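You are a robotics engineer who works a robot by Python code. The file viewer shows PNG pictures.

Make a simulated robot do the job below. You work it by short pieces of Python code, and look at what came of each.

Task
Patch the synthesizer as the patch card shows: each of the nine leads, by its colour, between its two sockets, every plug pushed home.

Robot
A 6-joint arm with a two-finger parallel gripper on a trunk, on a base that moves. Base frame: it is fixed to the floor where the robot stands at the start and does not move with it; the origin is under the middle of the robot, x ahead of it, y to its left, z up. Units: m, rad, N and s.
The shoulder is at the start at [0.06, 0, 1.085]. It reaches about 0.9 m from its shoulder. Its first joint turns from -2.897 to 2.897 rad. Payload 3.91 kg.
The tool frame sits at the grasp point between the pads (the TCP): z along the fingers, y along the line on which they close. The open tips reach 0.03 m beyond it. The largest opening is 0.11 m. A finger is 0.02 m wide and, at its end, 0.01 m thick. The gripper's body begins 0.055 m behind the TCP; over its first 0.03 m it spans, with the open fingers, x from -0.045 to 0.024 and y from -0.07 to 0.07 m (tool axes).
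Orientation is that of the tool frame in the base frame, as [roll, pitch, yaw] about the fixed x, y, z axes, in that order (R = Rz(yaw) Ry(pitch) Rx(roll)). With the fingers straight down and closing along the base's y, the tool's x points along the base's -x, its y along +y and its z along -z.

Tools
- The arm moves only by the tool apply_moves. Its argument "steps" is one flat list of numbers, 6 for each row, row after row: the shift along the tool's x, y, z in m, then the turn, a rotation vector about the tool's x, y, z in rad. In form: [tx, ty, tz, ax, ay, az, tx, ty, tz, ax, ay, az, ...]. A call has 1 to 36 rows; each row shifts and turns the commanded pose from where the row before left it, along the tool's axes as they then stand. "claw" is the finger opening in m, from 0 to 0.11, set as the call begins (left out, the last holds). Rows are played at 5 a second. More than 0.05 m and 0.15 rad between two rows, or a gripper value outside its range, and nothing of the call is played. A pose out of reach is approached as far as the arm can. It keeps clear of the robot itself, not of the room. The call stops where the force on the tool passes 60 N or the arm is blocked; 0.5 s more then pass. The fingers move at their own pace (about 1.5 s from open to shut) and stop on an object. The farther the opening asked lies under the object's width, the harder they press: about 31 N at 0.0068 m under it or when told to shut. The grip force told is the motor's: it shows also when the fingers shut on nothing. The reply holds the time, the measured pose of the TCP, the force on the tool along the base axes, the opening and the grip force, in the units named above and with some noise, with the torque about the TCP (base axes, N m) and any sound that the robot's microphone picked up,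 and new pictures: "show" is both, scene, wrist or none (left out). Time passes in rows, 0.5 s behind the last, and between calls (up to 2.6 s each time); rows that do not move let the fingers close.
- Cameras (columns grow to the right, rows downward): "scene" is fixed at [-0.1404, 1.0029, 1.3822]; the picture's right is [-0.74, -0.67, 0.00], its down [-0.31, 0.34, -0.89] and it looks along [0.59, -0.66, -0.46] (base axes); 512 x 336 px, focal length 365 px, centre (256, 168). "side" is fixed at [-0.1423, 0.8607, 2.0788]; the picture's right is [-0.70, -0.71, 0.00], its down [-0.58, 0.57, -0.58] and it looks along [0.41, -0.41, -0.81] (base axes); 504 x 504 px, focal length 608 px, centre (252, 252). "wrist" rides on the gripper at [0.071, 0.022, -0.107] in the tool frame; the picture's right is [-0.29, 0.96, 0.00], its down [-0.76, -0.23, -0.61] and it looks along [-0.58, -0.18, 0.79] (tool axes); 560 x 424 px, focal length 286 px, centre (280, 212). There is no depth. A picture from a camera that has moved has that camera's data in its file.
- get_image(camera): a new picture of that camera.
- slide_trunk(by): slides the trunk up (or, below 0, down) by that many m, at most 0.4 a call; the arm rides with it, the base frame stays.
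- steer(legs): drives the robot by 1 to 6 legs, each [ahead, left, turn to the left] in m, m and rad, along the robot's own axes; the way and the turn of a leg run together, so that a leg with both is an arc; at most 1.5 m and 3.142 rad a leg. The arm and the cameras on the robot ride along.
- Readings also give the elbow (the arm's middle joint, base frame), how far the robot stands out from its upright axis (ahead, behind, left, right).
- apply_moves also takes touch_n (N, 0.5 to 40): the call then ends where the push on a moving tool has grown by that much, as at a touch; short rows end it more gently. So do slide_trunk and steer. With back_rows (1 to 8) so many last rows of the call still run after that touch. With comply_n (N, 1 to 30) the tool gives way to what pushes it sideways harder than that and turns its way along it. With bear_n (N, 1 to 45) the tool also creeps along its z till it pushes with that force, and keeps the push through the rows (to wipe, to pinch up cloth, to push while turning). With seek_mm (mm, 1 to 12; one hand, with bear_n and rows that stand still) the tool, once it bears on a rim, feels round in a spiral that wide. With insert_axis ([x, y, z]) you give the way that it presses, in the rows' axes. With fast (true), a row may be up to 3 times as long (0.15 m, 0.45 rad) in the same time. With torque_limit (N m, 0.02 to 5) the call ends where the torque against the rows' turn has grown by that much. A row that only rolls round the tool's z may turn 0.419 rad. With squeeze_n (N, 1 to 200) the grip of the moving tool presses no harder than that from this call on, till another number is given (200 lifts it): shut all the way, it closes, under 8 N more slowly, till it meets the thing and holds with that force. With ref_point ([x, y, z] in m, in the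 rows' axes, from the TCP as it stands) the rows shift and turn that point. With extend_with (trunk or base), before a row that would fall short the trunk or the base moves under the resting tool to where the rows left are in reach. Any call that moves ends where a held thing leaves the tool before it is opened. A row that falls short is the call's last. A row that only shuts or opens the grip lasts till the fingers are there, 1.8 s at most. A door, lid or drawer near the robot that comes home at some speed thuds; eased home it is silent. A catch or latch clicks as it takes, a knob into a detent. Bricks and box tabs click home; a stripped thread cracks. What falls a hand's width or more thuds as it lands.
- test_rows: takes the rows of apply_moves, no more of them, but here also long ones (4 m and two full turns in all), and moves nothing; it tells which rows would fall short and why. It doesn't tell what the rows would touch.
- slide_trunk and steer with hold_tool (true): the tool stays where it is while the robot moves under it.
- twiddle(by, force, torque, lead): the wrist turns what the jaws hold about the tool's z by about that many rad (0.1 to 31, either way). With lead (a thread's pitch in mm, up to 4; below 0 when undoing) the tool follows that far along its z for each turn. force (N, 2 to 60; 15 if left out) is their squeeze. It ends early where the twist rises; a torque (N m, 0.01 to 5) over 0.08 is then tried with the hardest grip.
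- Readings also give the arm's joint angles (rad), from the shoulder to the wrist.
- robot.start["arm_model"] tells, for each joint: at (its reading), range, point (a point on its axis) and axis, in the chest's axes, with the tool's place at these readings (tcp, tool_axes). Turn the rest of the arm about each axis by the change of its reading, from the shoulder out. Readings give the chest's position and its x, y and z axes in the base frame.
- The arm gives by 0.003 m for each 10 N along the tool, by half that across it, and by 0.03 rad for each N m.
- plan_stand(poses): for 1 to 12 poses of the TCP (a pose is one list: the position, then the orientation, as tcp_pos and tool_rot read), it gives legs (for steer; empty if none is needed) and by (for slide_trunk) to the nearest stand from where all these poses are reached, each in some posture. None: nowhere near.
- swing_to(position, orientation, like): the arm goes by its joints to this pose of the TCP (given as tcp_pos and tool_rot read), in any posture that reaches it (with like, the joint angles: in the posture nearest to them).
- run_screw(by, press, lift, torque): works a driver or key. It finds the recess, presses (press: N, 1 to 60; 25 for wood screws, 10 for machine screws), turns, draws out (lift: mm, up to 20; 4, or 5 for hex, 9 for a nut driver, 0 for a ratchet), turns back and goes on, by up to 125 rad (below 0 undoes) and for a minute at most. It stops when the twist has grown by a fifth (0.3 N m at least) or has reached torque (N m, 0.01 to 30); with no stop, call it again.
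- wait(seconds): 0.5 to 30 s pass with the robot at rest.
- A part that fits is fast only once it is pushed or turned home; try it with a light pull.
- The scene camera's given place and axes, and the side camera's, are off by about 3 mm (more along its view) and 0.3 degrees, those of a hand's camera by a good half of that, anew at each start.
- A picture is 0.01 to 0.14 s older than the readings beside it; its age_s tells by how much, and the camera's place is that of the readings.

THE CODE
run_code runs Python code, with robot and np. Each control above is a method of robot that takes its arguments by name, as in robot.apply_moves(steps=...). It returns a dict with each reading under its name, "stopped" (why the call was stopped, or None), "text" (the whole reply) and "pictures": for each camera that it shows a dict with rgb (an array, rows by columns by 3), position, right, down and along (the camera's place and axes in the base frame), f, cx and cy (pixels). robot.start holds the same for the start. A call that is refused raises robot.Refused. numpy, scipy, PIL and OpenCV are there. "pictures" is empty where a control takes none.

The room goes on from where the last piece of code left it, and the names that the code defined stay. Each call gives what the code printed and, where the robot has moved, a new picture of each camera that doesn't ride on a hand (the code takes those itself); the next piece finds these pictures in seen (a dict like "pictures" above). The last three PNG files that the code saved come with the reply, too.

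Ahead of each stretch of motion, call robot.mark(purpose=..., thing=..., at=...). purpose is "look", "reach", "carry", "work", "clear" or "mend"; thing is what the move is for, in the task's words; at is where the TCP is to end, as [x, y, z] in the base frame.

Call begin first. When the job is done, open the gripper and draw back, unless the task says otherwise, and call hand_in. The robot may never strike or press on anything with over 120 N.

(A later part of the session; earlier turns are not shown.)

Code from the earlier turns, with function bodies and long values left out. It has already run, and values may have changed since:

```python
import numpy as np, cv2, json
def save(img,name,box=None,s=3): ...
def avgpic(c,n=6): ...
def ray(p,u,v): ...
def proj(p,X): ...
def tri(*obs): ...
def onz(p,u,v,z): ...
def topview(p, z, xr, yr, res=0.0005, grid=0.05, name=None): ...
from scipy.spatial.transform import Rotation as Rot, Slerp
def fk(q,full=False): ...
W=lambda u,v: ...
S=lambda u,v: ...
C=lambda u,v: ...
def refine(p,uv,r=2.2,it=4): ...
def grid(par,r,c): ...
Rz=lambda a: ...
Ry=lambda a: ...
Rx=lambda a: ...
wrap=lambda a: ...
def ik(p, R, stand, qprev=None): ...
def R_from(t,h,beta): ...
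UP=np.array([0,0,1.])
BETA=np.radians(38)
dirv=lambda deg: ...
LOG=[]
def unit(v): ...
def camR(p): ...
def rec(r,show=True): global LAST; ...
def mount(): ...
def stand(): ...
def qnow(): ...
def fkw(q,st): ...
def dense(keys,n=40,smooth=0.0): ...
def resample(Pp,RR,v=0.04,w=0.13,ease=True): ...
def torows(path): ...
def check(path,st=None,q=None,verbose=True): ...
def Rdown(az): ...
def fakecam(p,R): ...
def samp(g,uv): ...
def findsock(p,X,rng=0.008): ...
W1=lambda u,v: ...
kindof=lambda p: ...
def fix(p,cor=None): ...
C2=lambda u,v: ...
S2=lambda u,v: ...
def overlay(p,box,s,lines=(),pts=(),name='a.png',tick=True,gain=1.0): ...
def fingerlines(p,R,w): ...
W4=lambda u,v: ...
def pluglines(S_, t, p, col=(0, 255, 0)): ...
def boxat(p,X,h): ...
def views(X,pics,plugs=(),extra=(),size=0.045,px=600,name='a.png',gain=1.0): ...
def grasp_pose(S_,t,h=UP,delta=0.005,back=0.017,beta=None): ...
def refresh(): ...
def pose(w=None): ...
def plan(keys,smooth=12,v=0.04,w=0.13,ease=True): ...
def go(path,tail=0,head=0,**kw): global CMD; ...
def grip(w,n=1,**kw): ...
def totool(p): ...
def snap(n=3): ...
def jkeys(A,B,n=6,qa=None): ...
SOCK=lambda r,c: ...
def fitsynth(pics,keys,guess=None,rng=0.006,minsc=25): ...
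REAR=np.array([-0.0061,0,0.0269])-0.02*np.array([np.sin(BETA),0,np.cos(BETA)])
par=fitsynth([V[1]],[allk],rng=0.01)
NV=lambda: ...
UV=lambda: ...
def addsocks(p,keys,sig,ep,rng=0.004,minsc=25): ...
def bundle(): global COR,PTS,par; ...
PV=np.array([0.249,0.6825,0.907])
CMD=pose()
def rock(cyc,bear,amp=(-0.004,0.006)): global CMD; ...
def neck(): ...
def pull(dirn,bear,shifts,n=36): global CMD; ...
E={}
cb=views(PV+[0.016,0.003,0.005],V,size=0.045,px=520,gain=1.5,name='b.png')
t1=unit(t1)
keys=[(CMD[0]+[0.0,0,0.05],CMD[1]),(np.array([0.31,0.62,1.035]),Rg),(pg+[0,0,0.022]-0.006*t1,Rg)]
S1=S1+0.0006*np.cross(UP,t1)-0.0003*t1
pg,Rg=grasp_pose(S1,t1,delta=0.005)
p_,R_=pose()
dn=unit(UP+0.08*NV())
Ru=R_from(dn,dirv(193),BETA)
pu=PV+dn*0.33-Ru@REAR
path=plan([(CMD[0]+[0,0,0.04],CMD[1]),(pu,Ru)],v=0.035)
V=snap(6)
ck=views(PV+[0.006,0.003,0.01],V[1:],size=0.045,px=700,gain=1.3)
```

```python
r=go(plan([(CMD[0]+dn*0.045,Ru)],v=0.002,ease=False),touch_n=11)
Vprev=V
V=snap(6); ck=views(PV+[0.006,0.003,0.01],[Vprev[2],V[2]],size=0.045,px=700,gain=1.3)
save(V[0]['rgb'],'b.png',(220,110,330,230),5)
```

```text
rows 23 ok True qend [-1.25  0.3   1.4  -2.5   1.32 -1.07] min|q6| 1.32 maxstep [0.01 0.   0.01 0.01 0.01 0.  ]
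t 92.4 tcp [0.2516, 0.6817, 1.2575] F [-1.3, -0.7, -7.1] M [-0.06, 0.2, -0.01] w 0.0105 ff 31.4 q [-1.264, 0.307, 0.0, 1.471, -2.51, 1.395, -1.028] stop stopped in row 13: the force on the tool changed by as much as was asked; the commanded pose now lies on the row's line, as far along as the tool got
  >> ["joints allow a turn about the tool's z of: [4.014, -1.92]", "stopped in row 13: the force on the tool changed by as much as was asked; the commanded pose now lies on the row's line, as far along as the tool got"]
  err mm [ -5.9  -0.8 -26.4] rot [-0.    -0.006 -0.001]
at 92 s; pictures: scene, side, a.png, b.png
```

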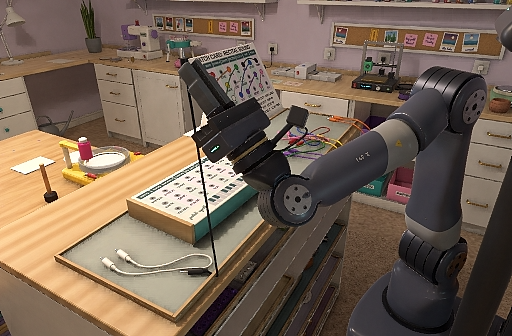

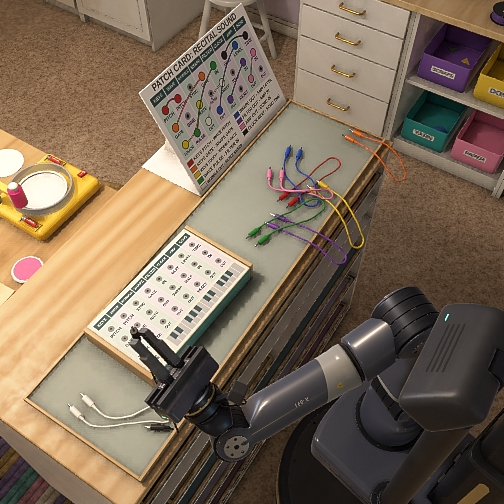

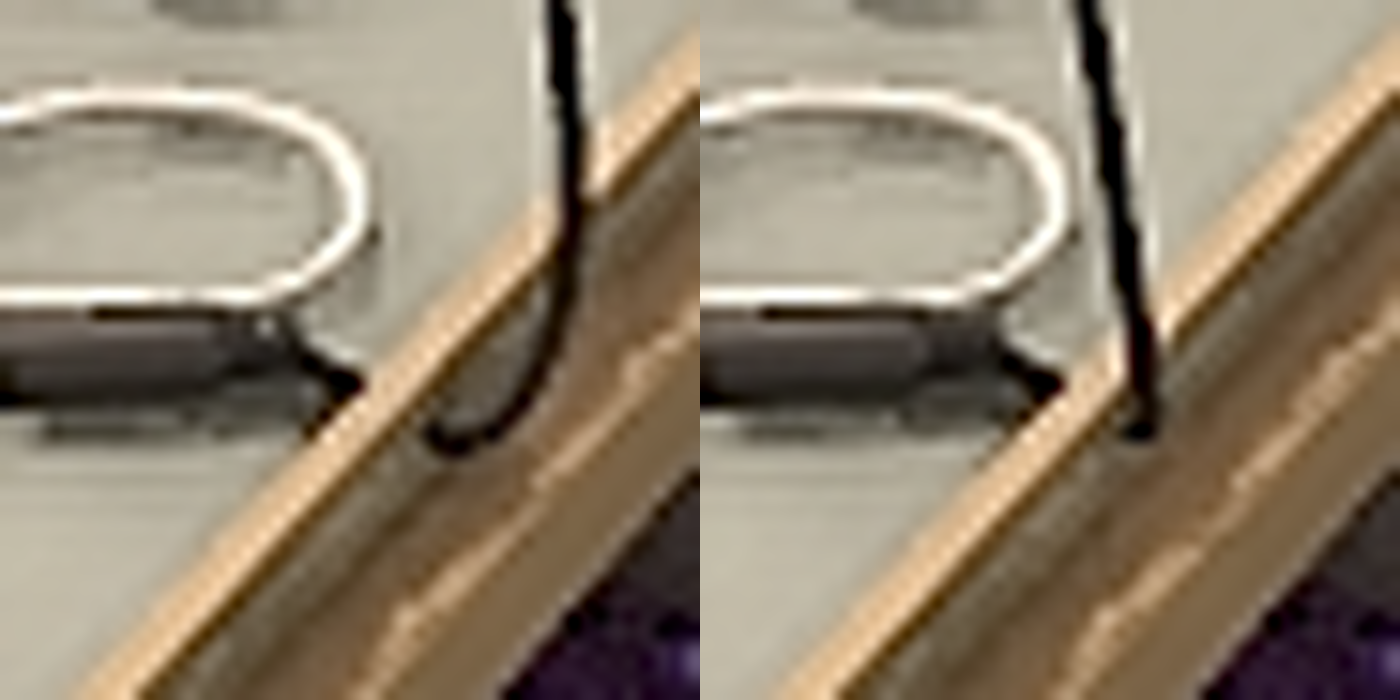

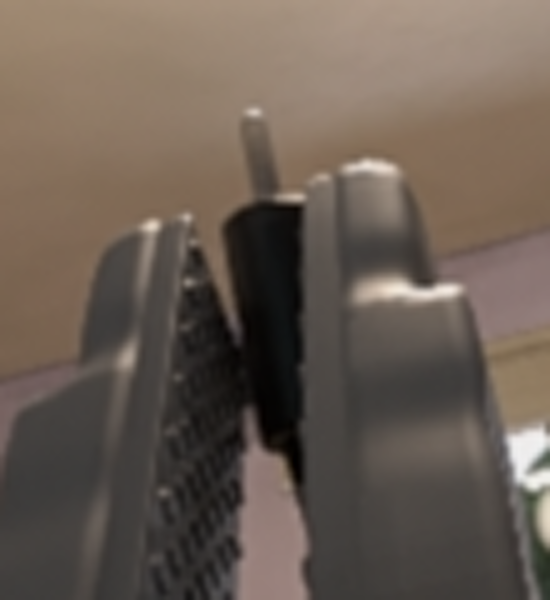

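```python
r=go(plan([(CMD[0]+dn*0.012,Ru)],v=0.0012,ease=False),tail=3)
Vprev=V
V=snap(6); ck=views(PV+[0.006,0.003,0.01],[Vprev[2],V[2]],size=0.045,px=700,gain=1.3)
save(V[0]['rgb'],'b.png',(220,110,330,230),5)
```

```text
rows 11 ok True qend [-1.27  0.3   1.44 -2.5   1.36 -1.06] min|q6| 1.36 maxstep [0.   0.   0.   0.   0.   0.01]
t 95.3 tcp [0.253, 0.6816, 1.2695] F [-0.3, -0.5, -6.7] M [-0.04, 0.17, 0.0] w 0.0106 ff 30.8 q [-1.264, 0.298, 0.0, 1.443, -2.499, 1.363, -1.051] stop None
  >> ['mean force: [-0.67, 0.08, -6.65]', "joints allow a turn about the tool's z of: [4.014, -1.92]"]
  err mm [ 0.3 -0.5  0.2] rot [ 0.001  0.    -0.001]
at 100 s; pictures: scene, side, a.png, b.png
```

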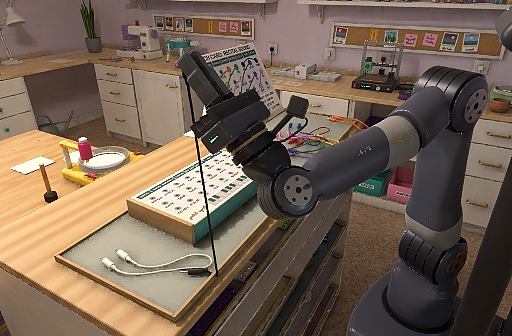

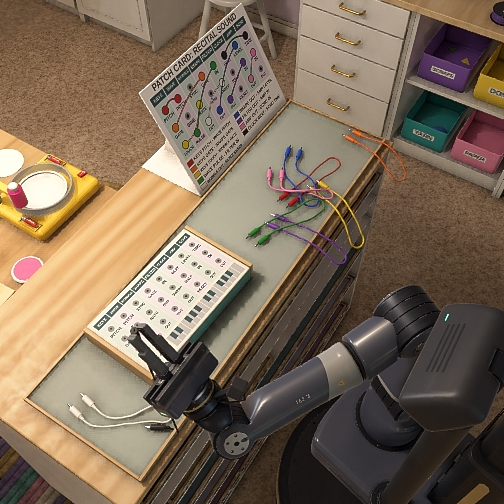

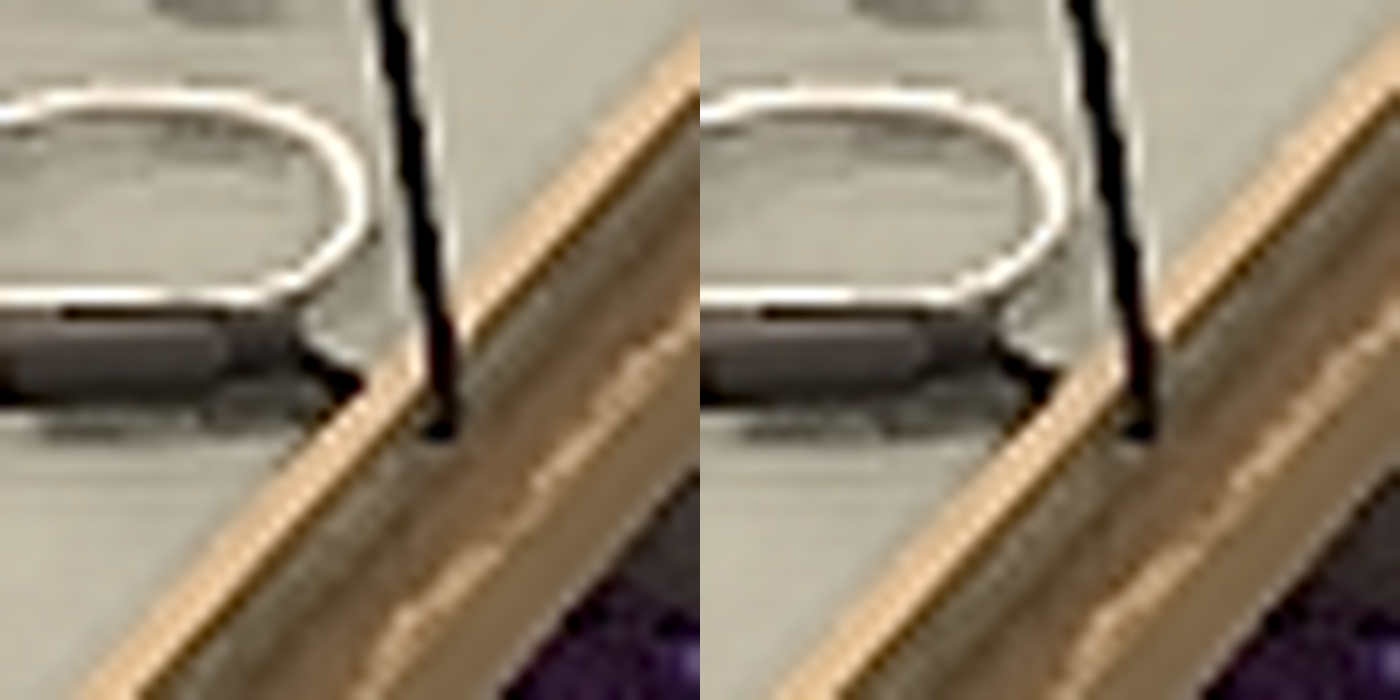

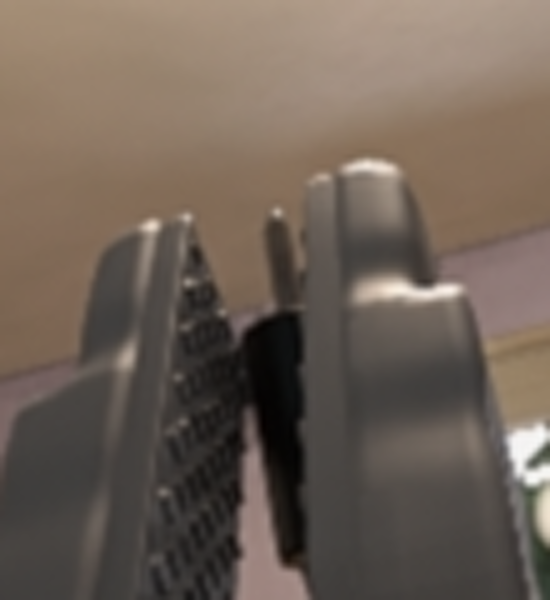

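```python
V=snap(6); save(V[0]['rgb'],'b.png',(220,110,330,250),5)
ck=views(PV+[0.006,0.003,0.01],[V[2]],size=0.03,px=700,gain=1.3,extra=[([np.array([0.2485,0.682,z]) for z in (0.9025,0.9075,0.9135,0.93)],(0,255,0))])
# rim section from the earlier close picture and the scene picture
def rimlines(p,dx=0):
    o=np.array([0.2485,0.682,0]); n=unit([0.974,0.227,0]); u=unit([-0.227,0.974,0])
    return [([o+n*a+UP*z+u*s for s in(-0.06,0.06)],c) for a,z,c in[(0,0.9025,(0,0,255)),(0,0.9075,(0,255,0)),(0,0.9135,(255,0,0)),(0.006,0.9135,(255,0,255))]]
cc=views(PV,[V[1],V[2],LOG[-12]['w']],size=0.05,px=520,gain=1.2,extra=rimlines(0),name='c.png')
print(pose()[0])
```

```text
[0.2533 0.6816 1.2709]
at 108 s; pictures: b.png, a.png, c.png
```

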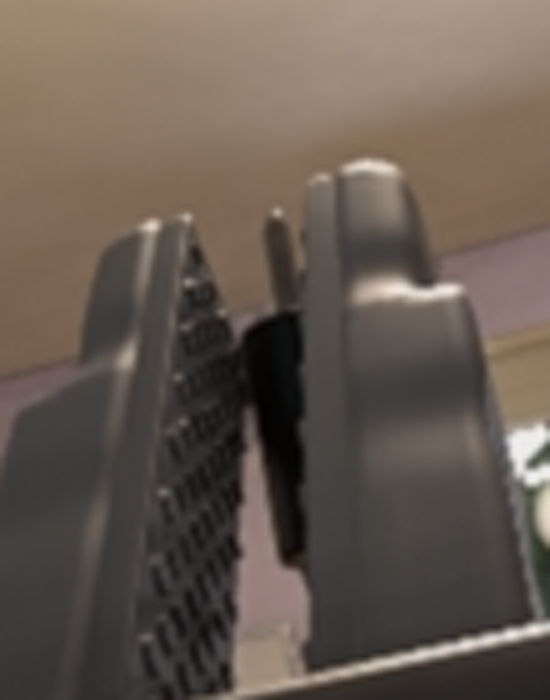

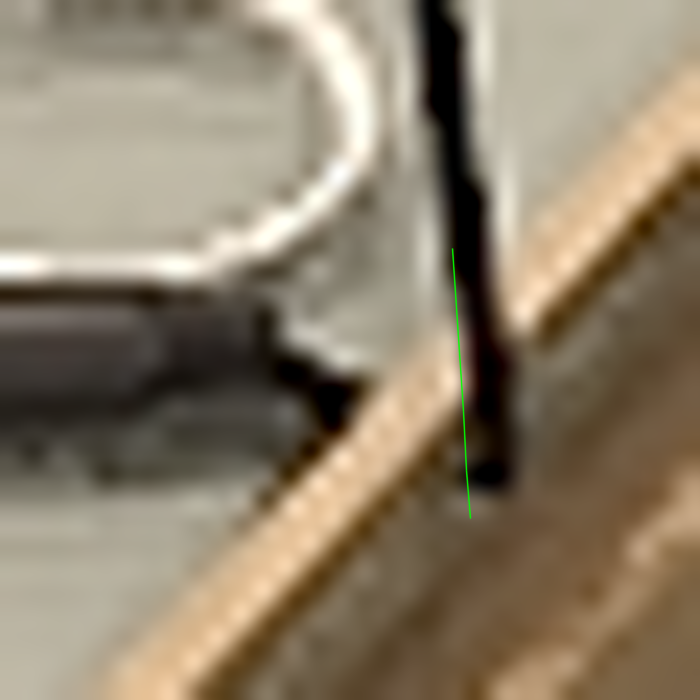

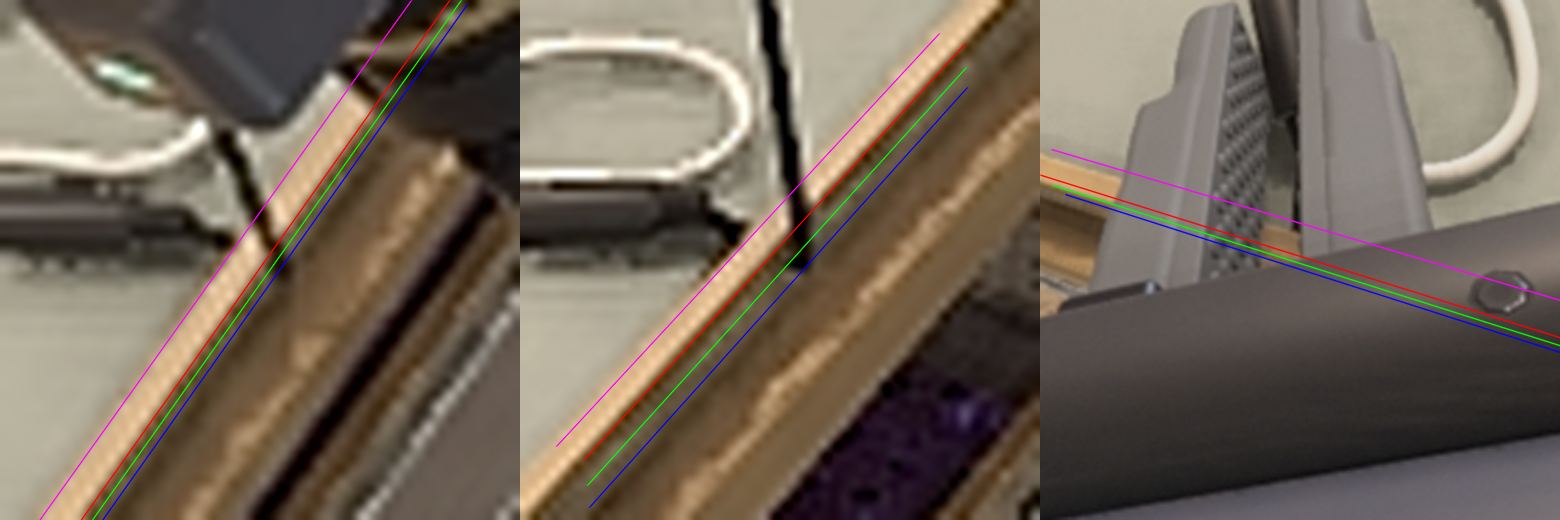

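```python
tl=dirv(-15)
Gl=SOCK(2,3.5)-NV()*0.012+[0,0,0.0055]
pl,Rl=grasp_pose(Gl+tl*0.017,tl,delta=0.003)
Rm=Slerp([0,1],Rot.from_matrix([Ru,Rl]))([0.35,0.75]).as_matrix()
keys=[(np.array([0.30,0.62,1.19]),Rm[0]),(np.array([0.37,0.54,1.08]),Rm[1]),(pl+[0,0,0.03],Rl),(pl+[0,0,0.008],Rl)]
path=plan(keys,v=0.03,w=0.11); Qs=check(path)
robot.mark(purpose='mend',thing='black lead, set its first plug down',at=[float(x) for x in pl])
r=go(path)
r=go(plan([(pl-[0,0,0.003],Rl)],v=0.002,ease=False),touch_n=2.5)
V=snap(); save(V[2]['rgb'],'c.png',(120,120,320,320),5); ck=views(PV+[0.006,0.003,0.01],V[1:],size=0.045,px=700,gain=1.3)
```

```text
rows 16 ok True qend [-0.83  0.24  1.53 -0.92  1.08 -1.72] min|q6| 1.08 maxstep [0.06 0.03 0.03 0.12 0.03 0.08]
rows 16 ok True qend [-0.83  0.24  1.53 -0.92  1.08 -1.72] min|q6| 1.08 maxstep [0.06 0.03 0.03 0.12 0.03 0.08]
t 112.1 tcp [0.4112, 0.5035, 0.9912] F [0.0, -0.5, 0.0] M [-0.02, 0.02, 0.0] w 0.0106 ff 31.8 q [-0.822, 0.237, 0.0, 1.522, -0.918, 1.073, -1.719] stop None
  >> ["joints allow a turn about the tool's z of: [4.712, -1.222]"]
  err mm [1.3 1.  2.9] rot [ 0.002 -0.003 -0.001]
rows 6 ok True qend [-0.83  0.24  1.55 -0.93  1.06 -1.69] min|q6| 1.06 maxstep [0.   0.   0.01 0.   0.   0.  ]
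t 114.1 tcp [0.4129, 0.5033, 0.9835] F [0.0, 0.4, 2.1] M [0.0, 0.03, 0.0] w 0.0106 ff 31.6 q [-0.82, 0.246, 0.0, 1.538, -0.93, 1.056, -1.696] stop stopped in row 6: the force on the tool changed by as much as was asked; the commanded pose now lies on the row's line, as far along as the tool got
  >> ["joints allow a turn about the tool's z of: [4.712, -1.222]", "stopped in row 6: the force on the tool changed by as much as was asked; the commanded pose now lies on the row's line, as far along as the tool got"]
  err mm [ 3.1 -0.   3.4] rot [ 0.002 -0.004  0.001]
at 114 s; pictures: scene, side, c.png, a.png
```

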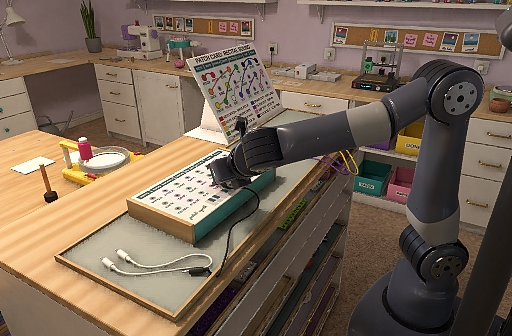

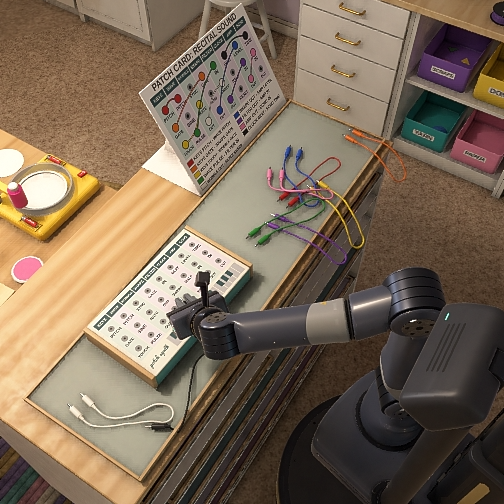

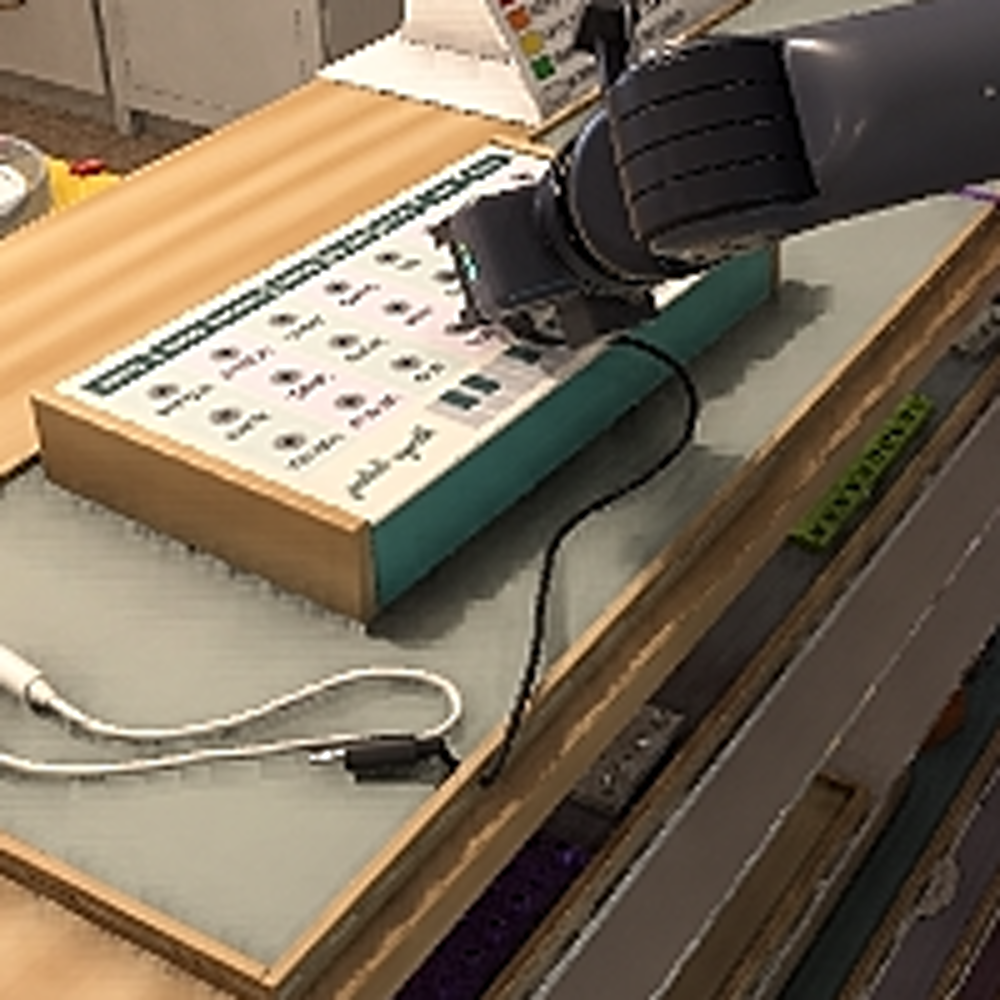

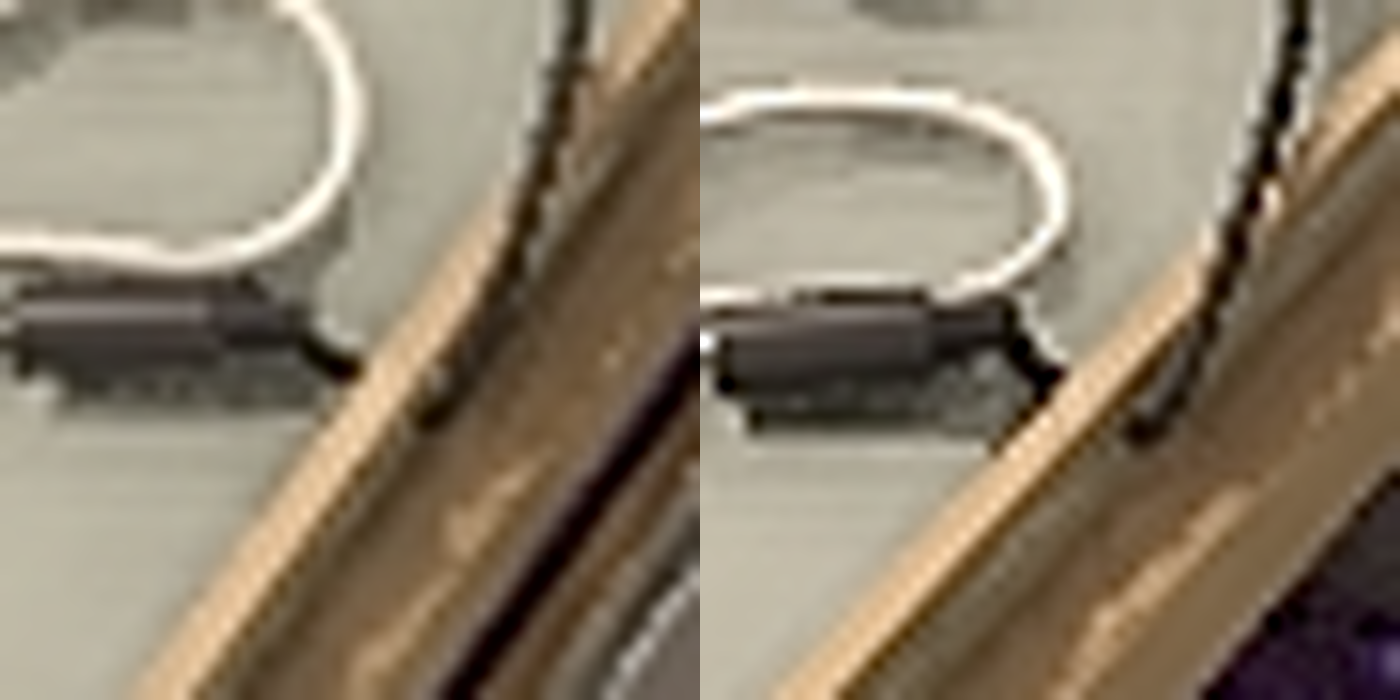

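```python
r=grip(0.03,n=1)
nT=unit([0.974,0.227,0]); uT=unit([-0.227,0.974,0]); O=np.array([0.2485,0.682,0.9075])
loc=lambda X:np.round(np.array([(X-O)@nT,(X-O)@uT,(X-O)[2]])*1000,1)
Rv=R_from(-UP,-uT,np.radians(0.01))
pv=O-uT*0.012+UP*(0.035+0.03)
keys=[(CMD[0]+[-0.003,0,0.06],CMD[1]),(np.array([0.31,0.61,1.06]),Slerp([0,1],Rot.from_matrix([CMD[1],Rv]))(0.7).as_matrix()),(pv+[0,0,0.03],Rv),(pv,Rv)]
robot.mark(purpose='mend',thing='black lead, grip it at the snag',at=[float(x) for x in pv])
r=go(plan(keys,v=0.03,smooth=8),tail=1)
V=snap(6); save(V[2]['rgb'],'c.png',(120,120,320,320),5); ck=views(O-uT*0.012+UP*0.008,V,size=0.04,px=520,gain=1.3,extra=rimlines(0)[2:])
```

```text
t 114.9 tcp [0.4128, 0.5031, 0.9833] F [0.1, -1.0, 0.4] M [-0.01, -0.05, 0.02] w 0.0299 ff 0.0 q [-0.82, 0.246, 0.0, 1.539, -0.93, 1.056, -1.696] stop None
  >> ['mean force: [0.07, -0.14, 0.29]', "joints allow a turn about the tool's z of: [4.712, -1.222]"]
rows 15 ok True qend [-1.01  0.48  1.03  0.    1.63 -0.79] min|q6| 1.06 maxstep [0.03 0.04 0.1  0.09 0.12 0.13]
t 118.5 tcp [0.2477, 0.6708, 0.9731] F [-0.1, -0.1, 0.2] M [-0.01, -0.03, 0.05] w 0.0299 ff 0.3 q [-1.014, 0.473, 0.0, 1.035, 0.0, 1.63, -0.78] stop None
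  >> ["joints allow a turn about the tool's z of: [3.665, -2.094]"]
  err mm [-1.7  0.3 -0.6] rot [ 0.    -0.003 -0.002]
at 118 s; pictures: scene, side, c.png, a.png
```

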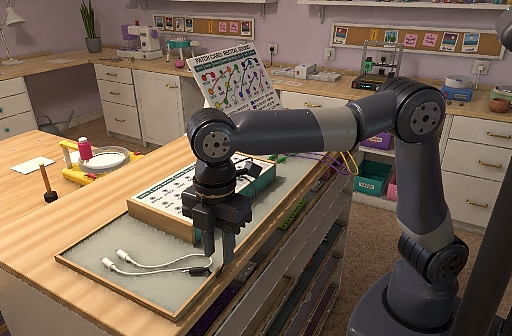

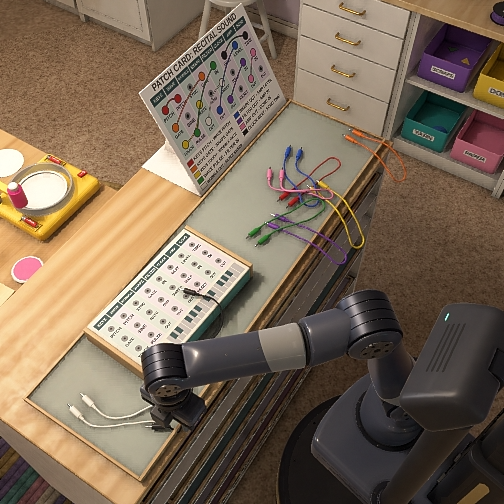

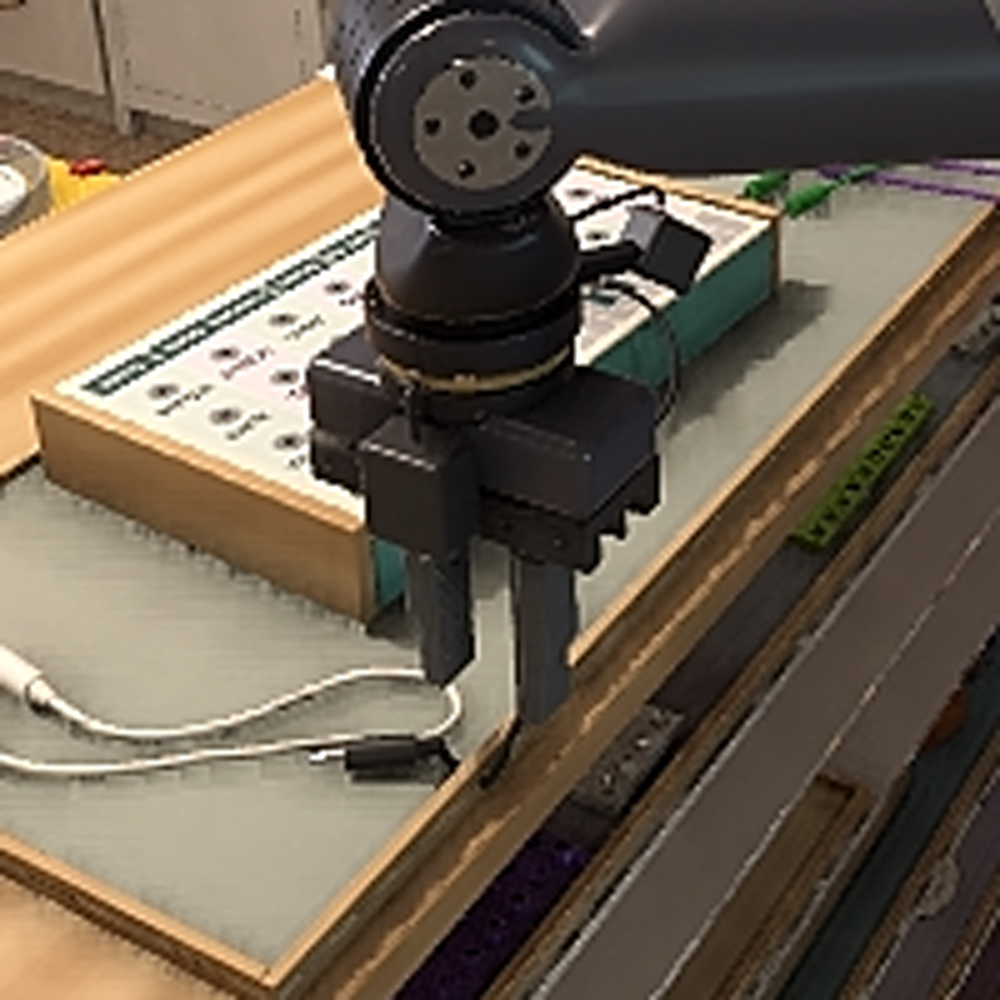

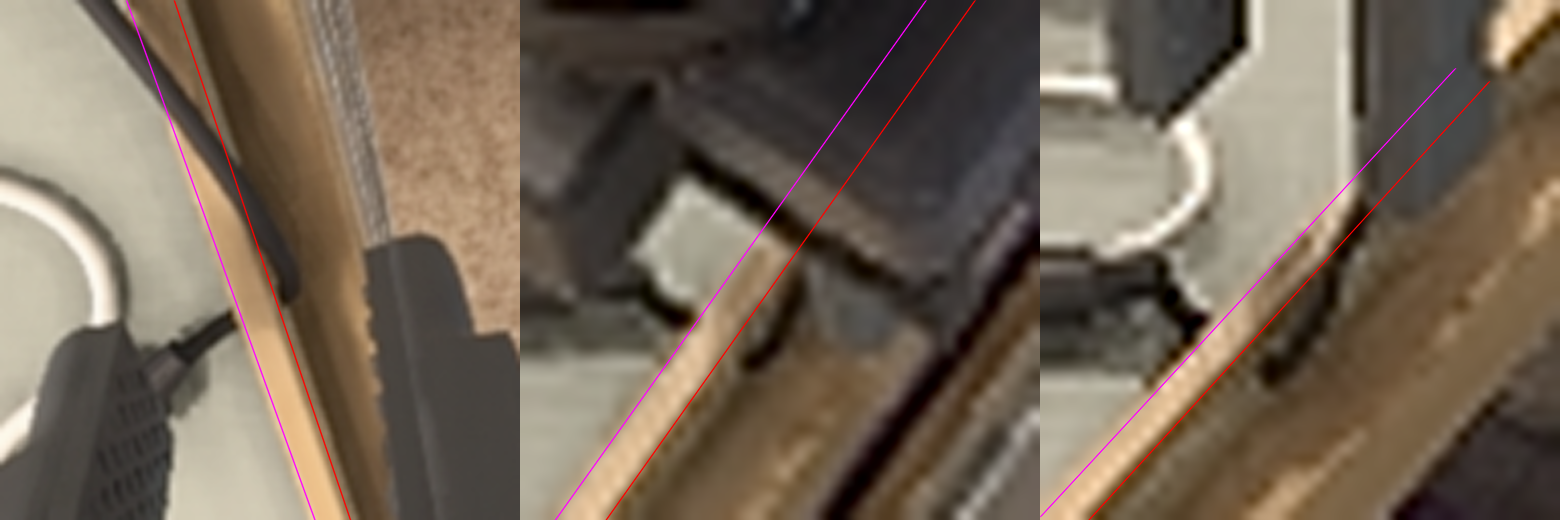

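```python
def curve3d(ck,A,B,n=60):
    B=np.array(B,float); s=np.concatenate([[0],np.cumsum(np.linalg.norm(np.diff(B,axis=0),axis=1))]); ss=np.linspace(0,s[-1],n)
    Bd=np.stack([np.interp(ss,s,B[:,i]) for i in(0,1)],1); out=[]
    for a in A:
        best=min((tri(ck(*a),ck(*b)) for b in Bd),key=lambda r:r[1][0]); out.append(best)
    return out
for X,e in curve3d(ck,[(288,296),(281,265),(268,238),(255,215),(225,168),(180,112),(130,50)],[(1270,380),(1300,345),(1322,305),(1335,265),(1350,220),(1358,150),(1362,60)]): print(loc(X),e)
print('neck',loc(tri(ck(180,355),ck(1160,265))[0]))
```

```text
[-0.9 -0.6 -2.7] [0.0001, 0.0001]
[-1.5 -6.5 -1.7] [0.0, 0.0]
[ -1.  -11.7  -0.7] [0.0, 0.0]
[ -1.4 -19.    7.7] [0.0, 0.0]
[  1.4 -25.7   5.1] [0.0005, 0.0005]
[  7.1 -31.8  -6.4] [0.0007, 0.0007]
[ 12.  -41.  -11.7] [0.0008, 0.0008]
neck [16.9 -1.4  9.4]
at 118 s; pictures: none, as the robot has not moved
```

```python
def onplane(o,X0,nrm):
    c,d=ray(*o); return c+d*((X0-c)@nrm)/(d@nrm)
for b in [(1270,380),(1300,345),(1322,305),(1335,265),(1350,220)]: print('scene',loc(onplane(ck(*b),O-nT*0.002,nT)),loc(onplane(ck(*b),O,nT)))
for X,e in curve3d(ck,[(288,296),(281,265),(268,238),(255,215),(225,168)],[(750,365),(775,340),(790,310),(800,280),(806,250),(815,200)]): print('w+side',loc(X),e)
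```

```text
scene [-2.   0.8 -1.1] [-0.  -1.9 -4.2]
scene [-2.  -6.7 -0.8] [-0.  -9.4 -3.9]
scene [ -2.  -12.4   1.9] [ -0.  -15.1  -1.2]
scene [ -2.  -16.    6.4] [ -0.  -18.8   3.3]
scene [ -2.  -20.2  11.4] [ -0.  -23.    8.3]
w+side [ -5.1 -15.   28.2] [0.0, 0.0]
w+side [-0.5 -3.4 -8.6] [0.0, 0.0]
w+side [  0.8  -6.3 -14. ] [0.0, 0.0]
w+side [  2.6  -8.3 -20.6] [0.0, 0.0]
w+side [  7.5 -11.7 -37.8] [0.0, 0.0]
at 118 s; pictures: none, as the robot has not moved
```

```python
Rv=R_from(-UP,-uT,0.0)
pgc=O-uT*0.029+nT*0.001+UP*(0.006+0.03)
robot.mark(purpose='mend',thing='black lead, grip it at the snag',at=[float(x) for x in pgc])
r=go(plan([(pgc+UP*0.02,Rv),(pgc+UP*0.006,Rv)],v=0.012,smooth=3),claw=0.026)
r=go(plan([(pgc-UP*0.003,Rv)],v=0.0012,ease=False),touch_n=2.5)
print('tips',loc(pose()[0]-UP*0.03))
V=snap(6); ck=views(O-uT*0.02+UP*0.008,V,size=0.04,px=520,gain=1.5)
```

```text
rows 4 ok True qend [-0.98  0.45  1.14  0.    1.55 -0.81] min|q6| 1.55 maxstep [0.01 0.02 0.04 0.   0.03 0.02]
t 119.5 tcp [0.2559, 0.6547, 0.9503] F [-1.0, -0.6, 0.3] M [0.01, 0.0, -0.01] w 0.0257 ff 0.0 q [-0.983, 0.449, 0.0, 1.138, 0.0, 1.553, -0.81] stop None
  >> ["joints allow a turn about the tool's z of: [3.665, -2.094]"]
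  err mm [-1.1  1.1 -0.4] rot [ 0.    -0.    -0.004]
rows 8 ok True qend [-0.98  0.45  1.16  0.    1.53 -0.81] min|q6| 1.53 maxstep [0. 0. 0. 0. 0. 0.]
t 121.8 tcp [0.2564, 0.654, 0.9415] F [0.6, -1.3, 2.0] M [0.0, -0.06, -0.05] w 0.0257 ff 0.2 q [-0.983, 0.452, 0.0, 1.157, -0.002, 1.531, -0.81] stop stopped in row 8: the force on the tool changed by as much as was asked; the commanded pose now lies on the row's line, as far along as the tool got
  >> ["joints allow a turn about the tool's z of: [3.665, -2.094]", "stopped in row 8: the force on the tool changed by as much as was asked; the commanded pose now lies on the row's line, as far along as the tool got"]
  err mm [-0.4  0.3  1.2] rot [ 0.001 -0.004 -0.004]
tips [  0.7 -28.6   4.2]
at 122 s; pictures: scene, side, a.png
```

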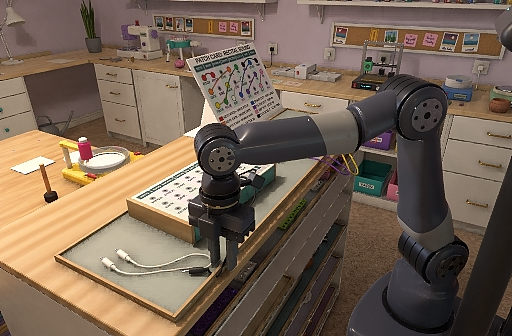

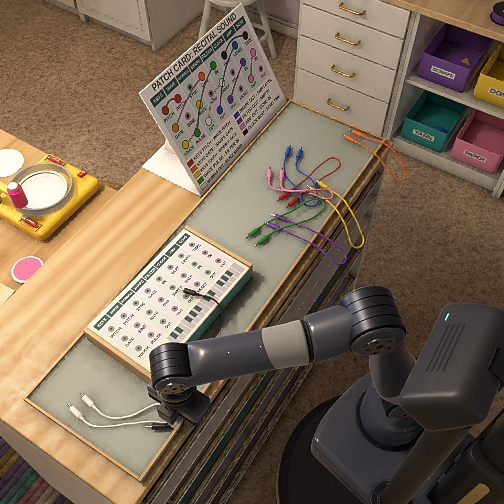

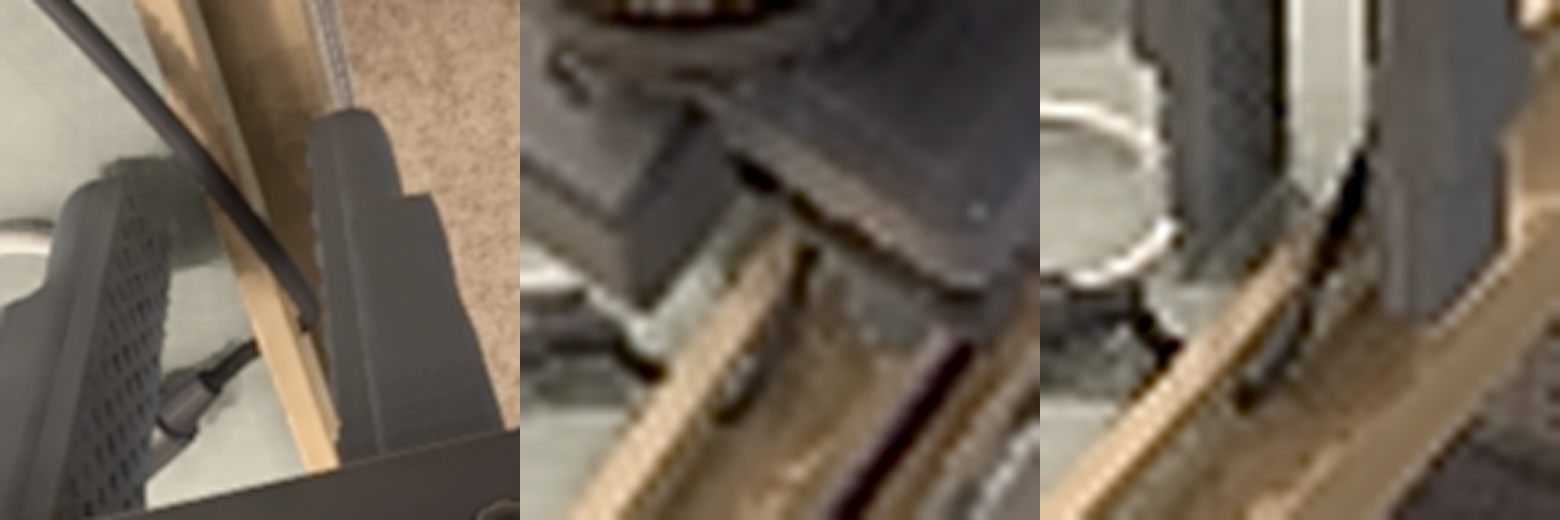

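```python
r=go(plan([(O-uT*0.029+nT*0.0005+UP*(0.007+0.03),Rv)],v=0.003,ease=False))
r=grip(0.0,n=3)
print('tips',loc(pose()[0]-UP*0.03))
V=snap(6); ck=views(O-uT*0.02+UP*0.008,V,size=0.04,px=520,gain=1.5)
```

```text
rows 1 ok True qend [-0.98  0.45  1.15 -0.    1.54 -0.81] min|q6| 1.53 maxstep [0.   0.   0.   0.   0.01 0.  ]
t 122.3 tcp [0.2547, 0.6545, 0.945] F [0.6, -0.1, 0.0] M [-0.01, -0.01, 0.01] w 0.0256 ff 0.1 q [-0.983, 0.45, 0.0, 1.148, 0.0, 1.541, -0.81] stop None
  >> ["joints allow a turn about the tool's z of: [3.84, -2.094]"]
  err mm [0.  0.7 0.4] rot [-0.001 -0.002 -0.001]
t 123.5 tcp [0.2531, 0.6539, 0.9465] F [-6.8, -2.8, 0.9] M [-0.06, 0.22, 0.07] w 0.0033 ff 30.8 q [-0.983, 0.452, 0.0, 1.147, 0.007, 1.55, -0.82] stop None
  >> ['mean force: [-3.53, -1.4, 0.73]', "joints allow a turn about the tool's z of: [3.84, -2.094]"]
tips [ -3.2 -28.8   8.6]
at 124 s; pictures: scene, side, a.png
```

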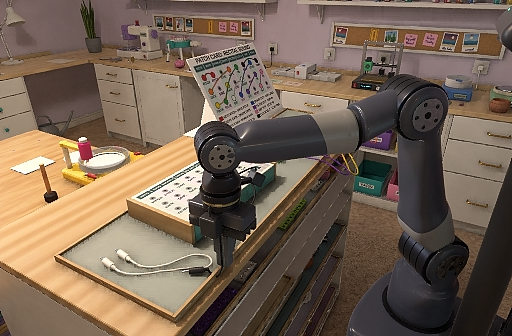

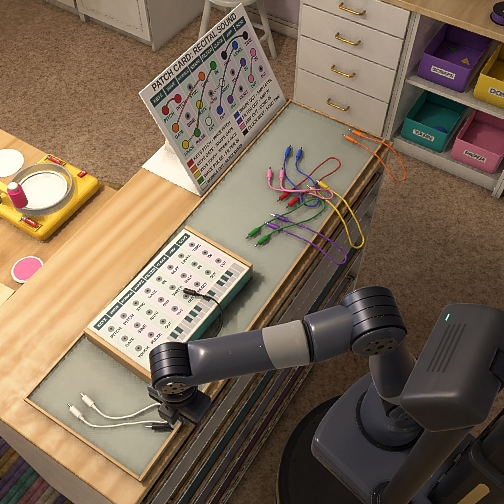

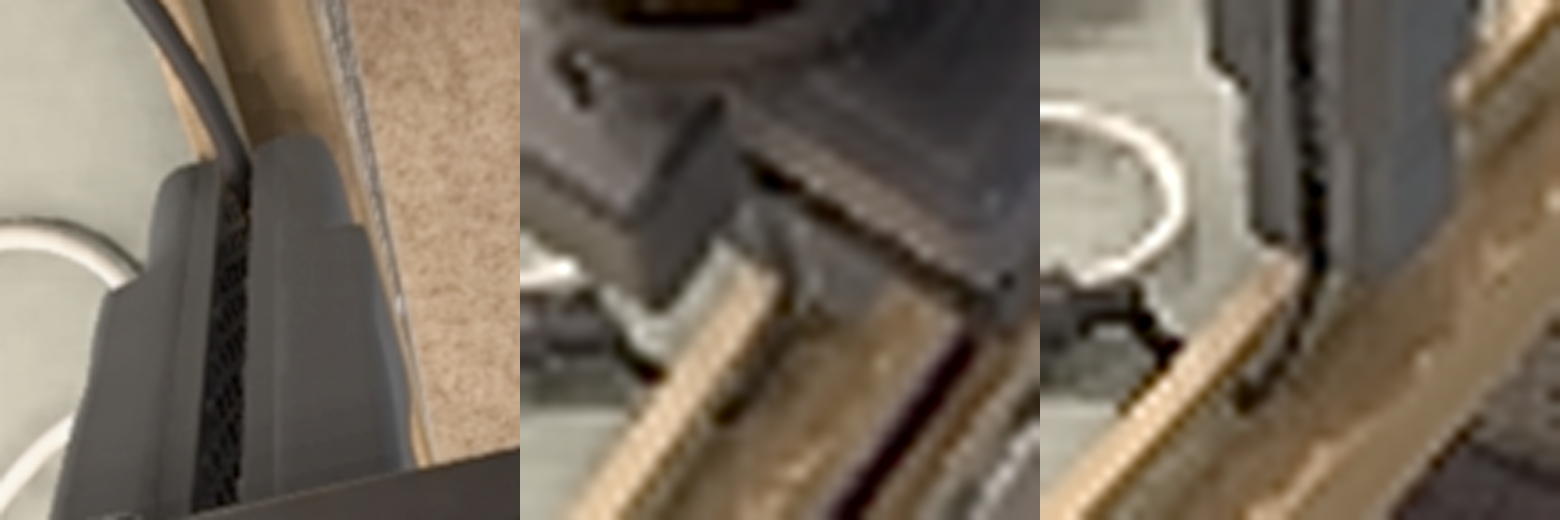

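```python
CT=np.array([0.01,0,0.03])
def lean(th,uc,zc,nc=-0.002):
    R=R_from(-UP,-uT,np.radians(th)); return (O+uT*uc+UP*zc+nT*nc-R@CT,R)
def state():
    p_,R_=pose(); r=LAST; F=np.array(r.get('mean force',r['contact_force'])); F0=np.array(r['contact_force']); M=np.array(r['moment'])
    Mc=M+np.cross(p_-(p_+R_@CT),F0)
    print('corner',loc(p_+R_@CT),'lean %.1f'%np.degrees(np.arctan2(R_[:,2]@uT,-R_[2,2])),'F n,u,z',np.round([F@nT,F@uT,F[2]],1),'M about corner n,u,z',np.round([Mc@nT,Mc@uT,Mc[2]],2),'w',r['width'])
robot.mark(purpose='mend',thing='black lead, lever it out of the rim',at=[float(x) for x in lean(50,-0.027,0.0065)[0]])
r=go(plan([lean(15,-0.033,0.0078),lean(30,-0.027,0.007)],v=0.004,w=0.06,smooth=0),tail=2); state()
V=snap(6); ck=views(O-uT*0.012+UP*0.008,V,size=0.04,px=520,gain=1.5)
```

```text
rows 11 ok True qend [-0.79  0.28  1.45  0.48  1.15 -1.15] min|q6| 1.15 maxstep [0.02 0.02 0.03 0.06 0.04 0.05]
t 126.2 tcp [0.2536, 0.6498, 0.9467] F [-0.2, 0.8, -2.1] M [-0.15, -0.05, -0.01] w 0.0033 ff 31.1 q [-0.791, 0.283, 0.0, 1.447, 0.476, 1.164, -1.145] stop None
  >> ['mean force: [-0.04, -0.25, -0.37]', "joints allow a turn about the tool's z of: [4.014, -1.745]"]
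  err mm [ 1.5  0.7 -0.2] rot [-0.007  0.001  0.002]
corner [ -0.5 -26.8   6.8] lean 29.7 F n,u,z [-0.1 -0.2 -0.4] M about corner n,u,z [-0.17 -0.01 -0.01] w 0.0033
at 132 s; pictures: scene, side, a.png
```

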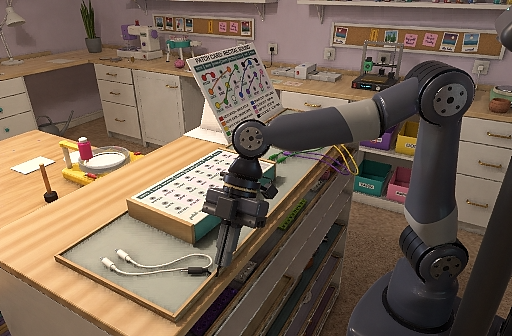

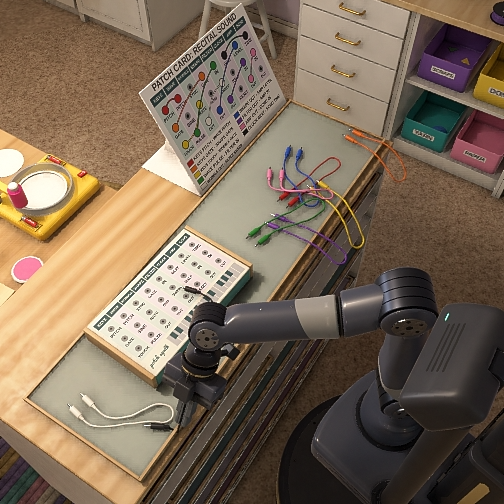

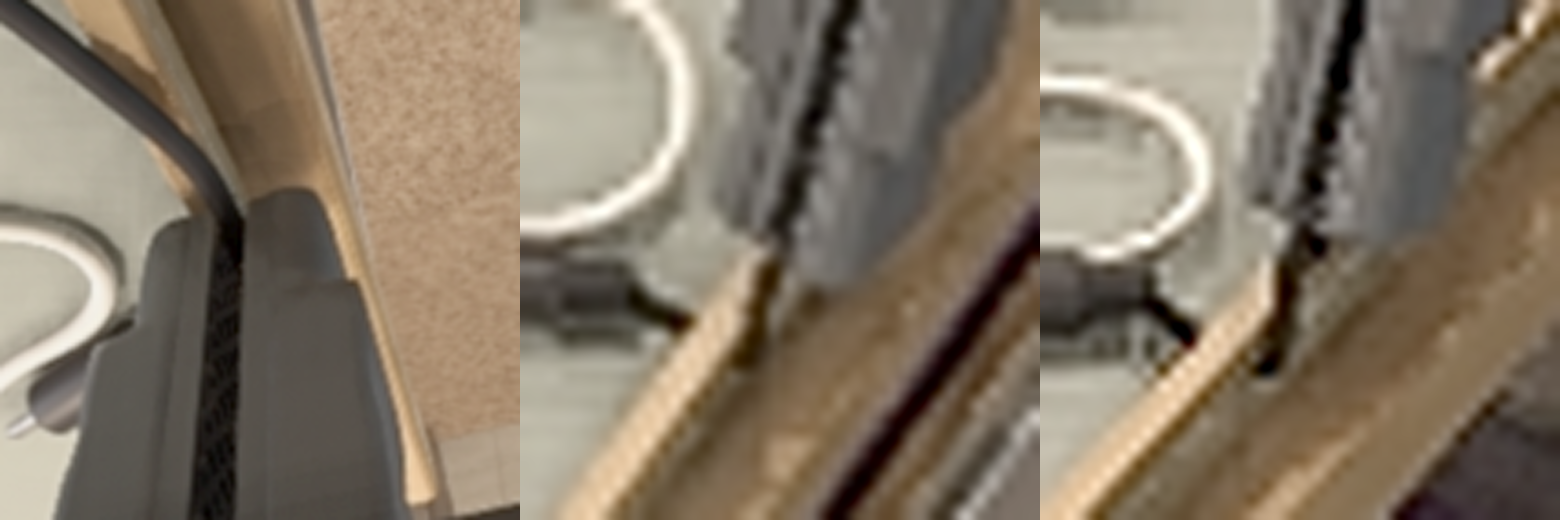

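```python
r=go(plan([lean(35,-0.027,0.0068),lean(40,-0.027,0.0065)],v=0.004,w=0.03,smooth=0,ease=False),tail=2); state()
V=snap(3); ck=views(O-uT*0.012+UP*0.008,V,size=0.04,px=520,gain=1.5)
```

```text
rows 6 ok True qend [-0.71  0.25  1.56  0.7   1.08 -1.35] min|q6| 1.08 maxstep [0.01 0.01 0.03 0.04 0.03 0.04]
t 136.3 tcp [0.2539, 0.6462, 0.9451] F [-2.7, 5.9, 2.0] M [-0.42, -0.21, 0.03] w 0.0031 ff 31.1 q [-0.723, 0.255, 0.0, 1.545, 0.681, 1.084, -1.328] stop None
  >> ['mean force: [-2.72, 6.53, 0.98]', "joints allow a turn about the tool's z of: [4.363, -1.571]"]
  err mm [-2.2  2.5  1.3] rot [-0.012 -0.003  0.004]
corner [ -2.4 -24.3   8.4] lean 39.3 F n,u,z [-1.2  7.   1. ] M about corner n,u,z [-0.67 -0.15  0.02] w 0.0031
at 137 s; pictures: scene, side, a.png
```

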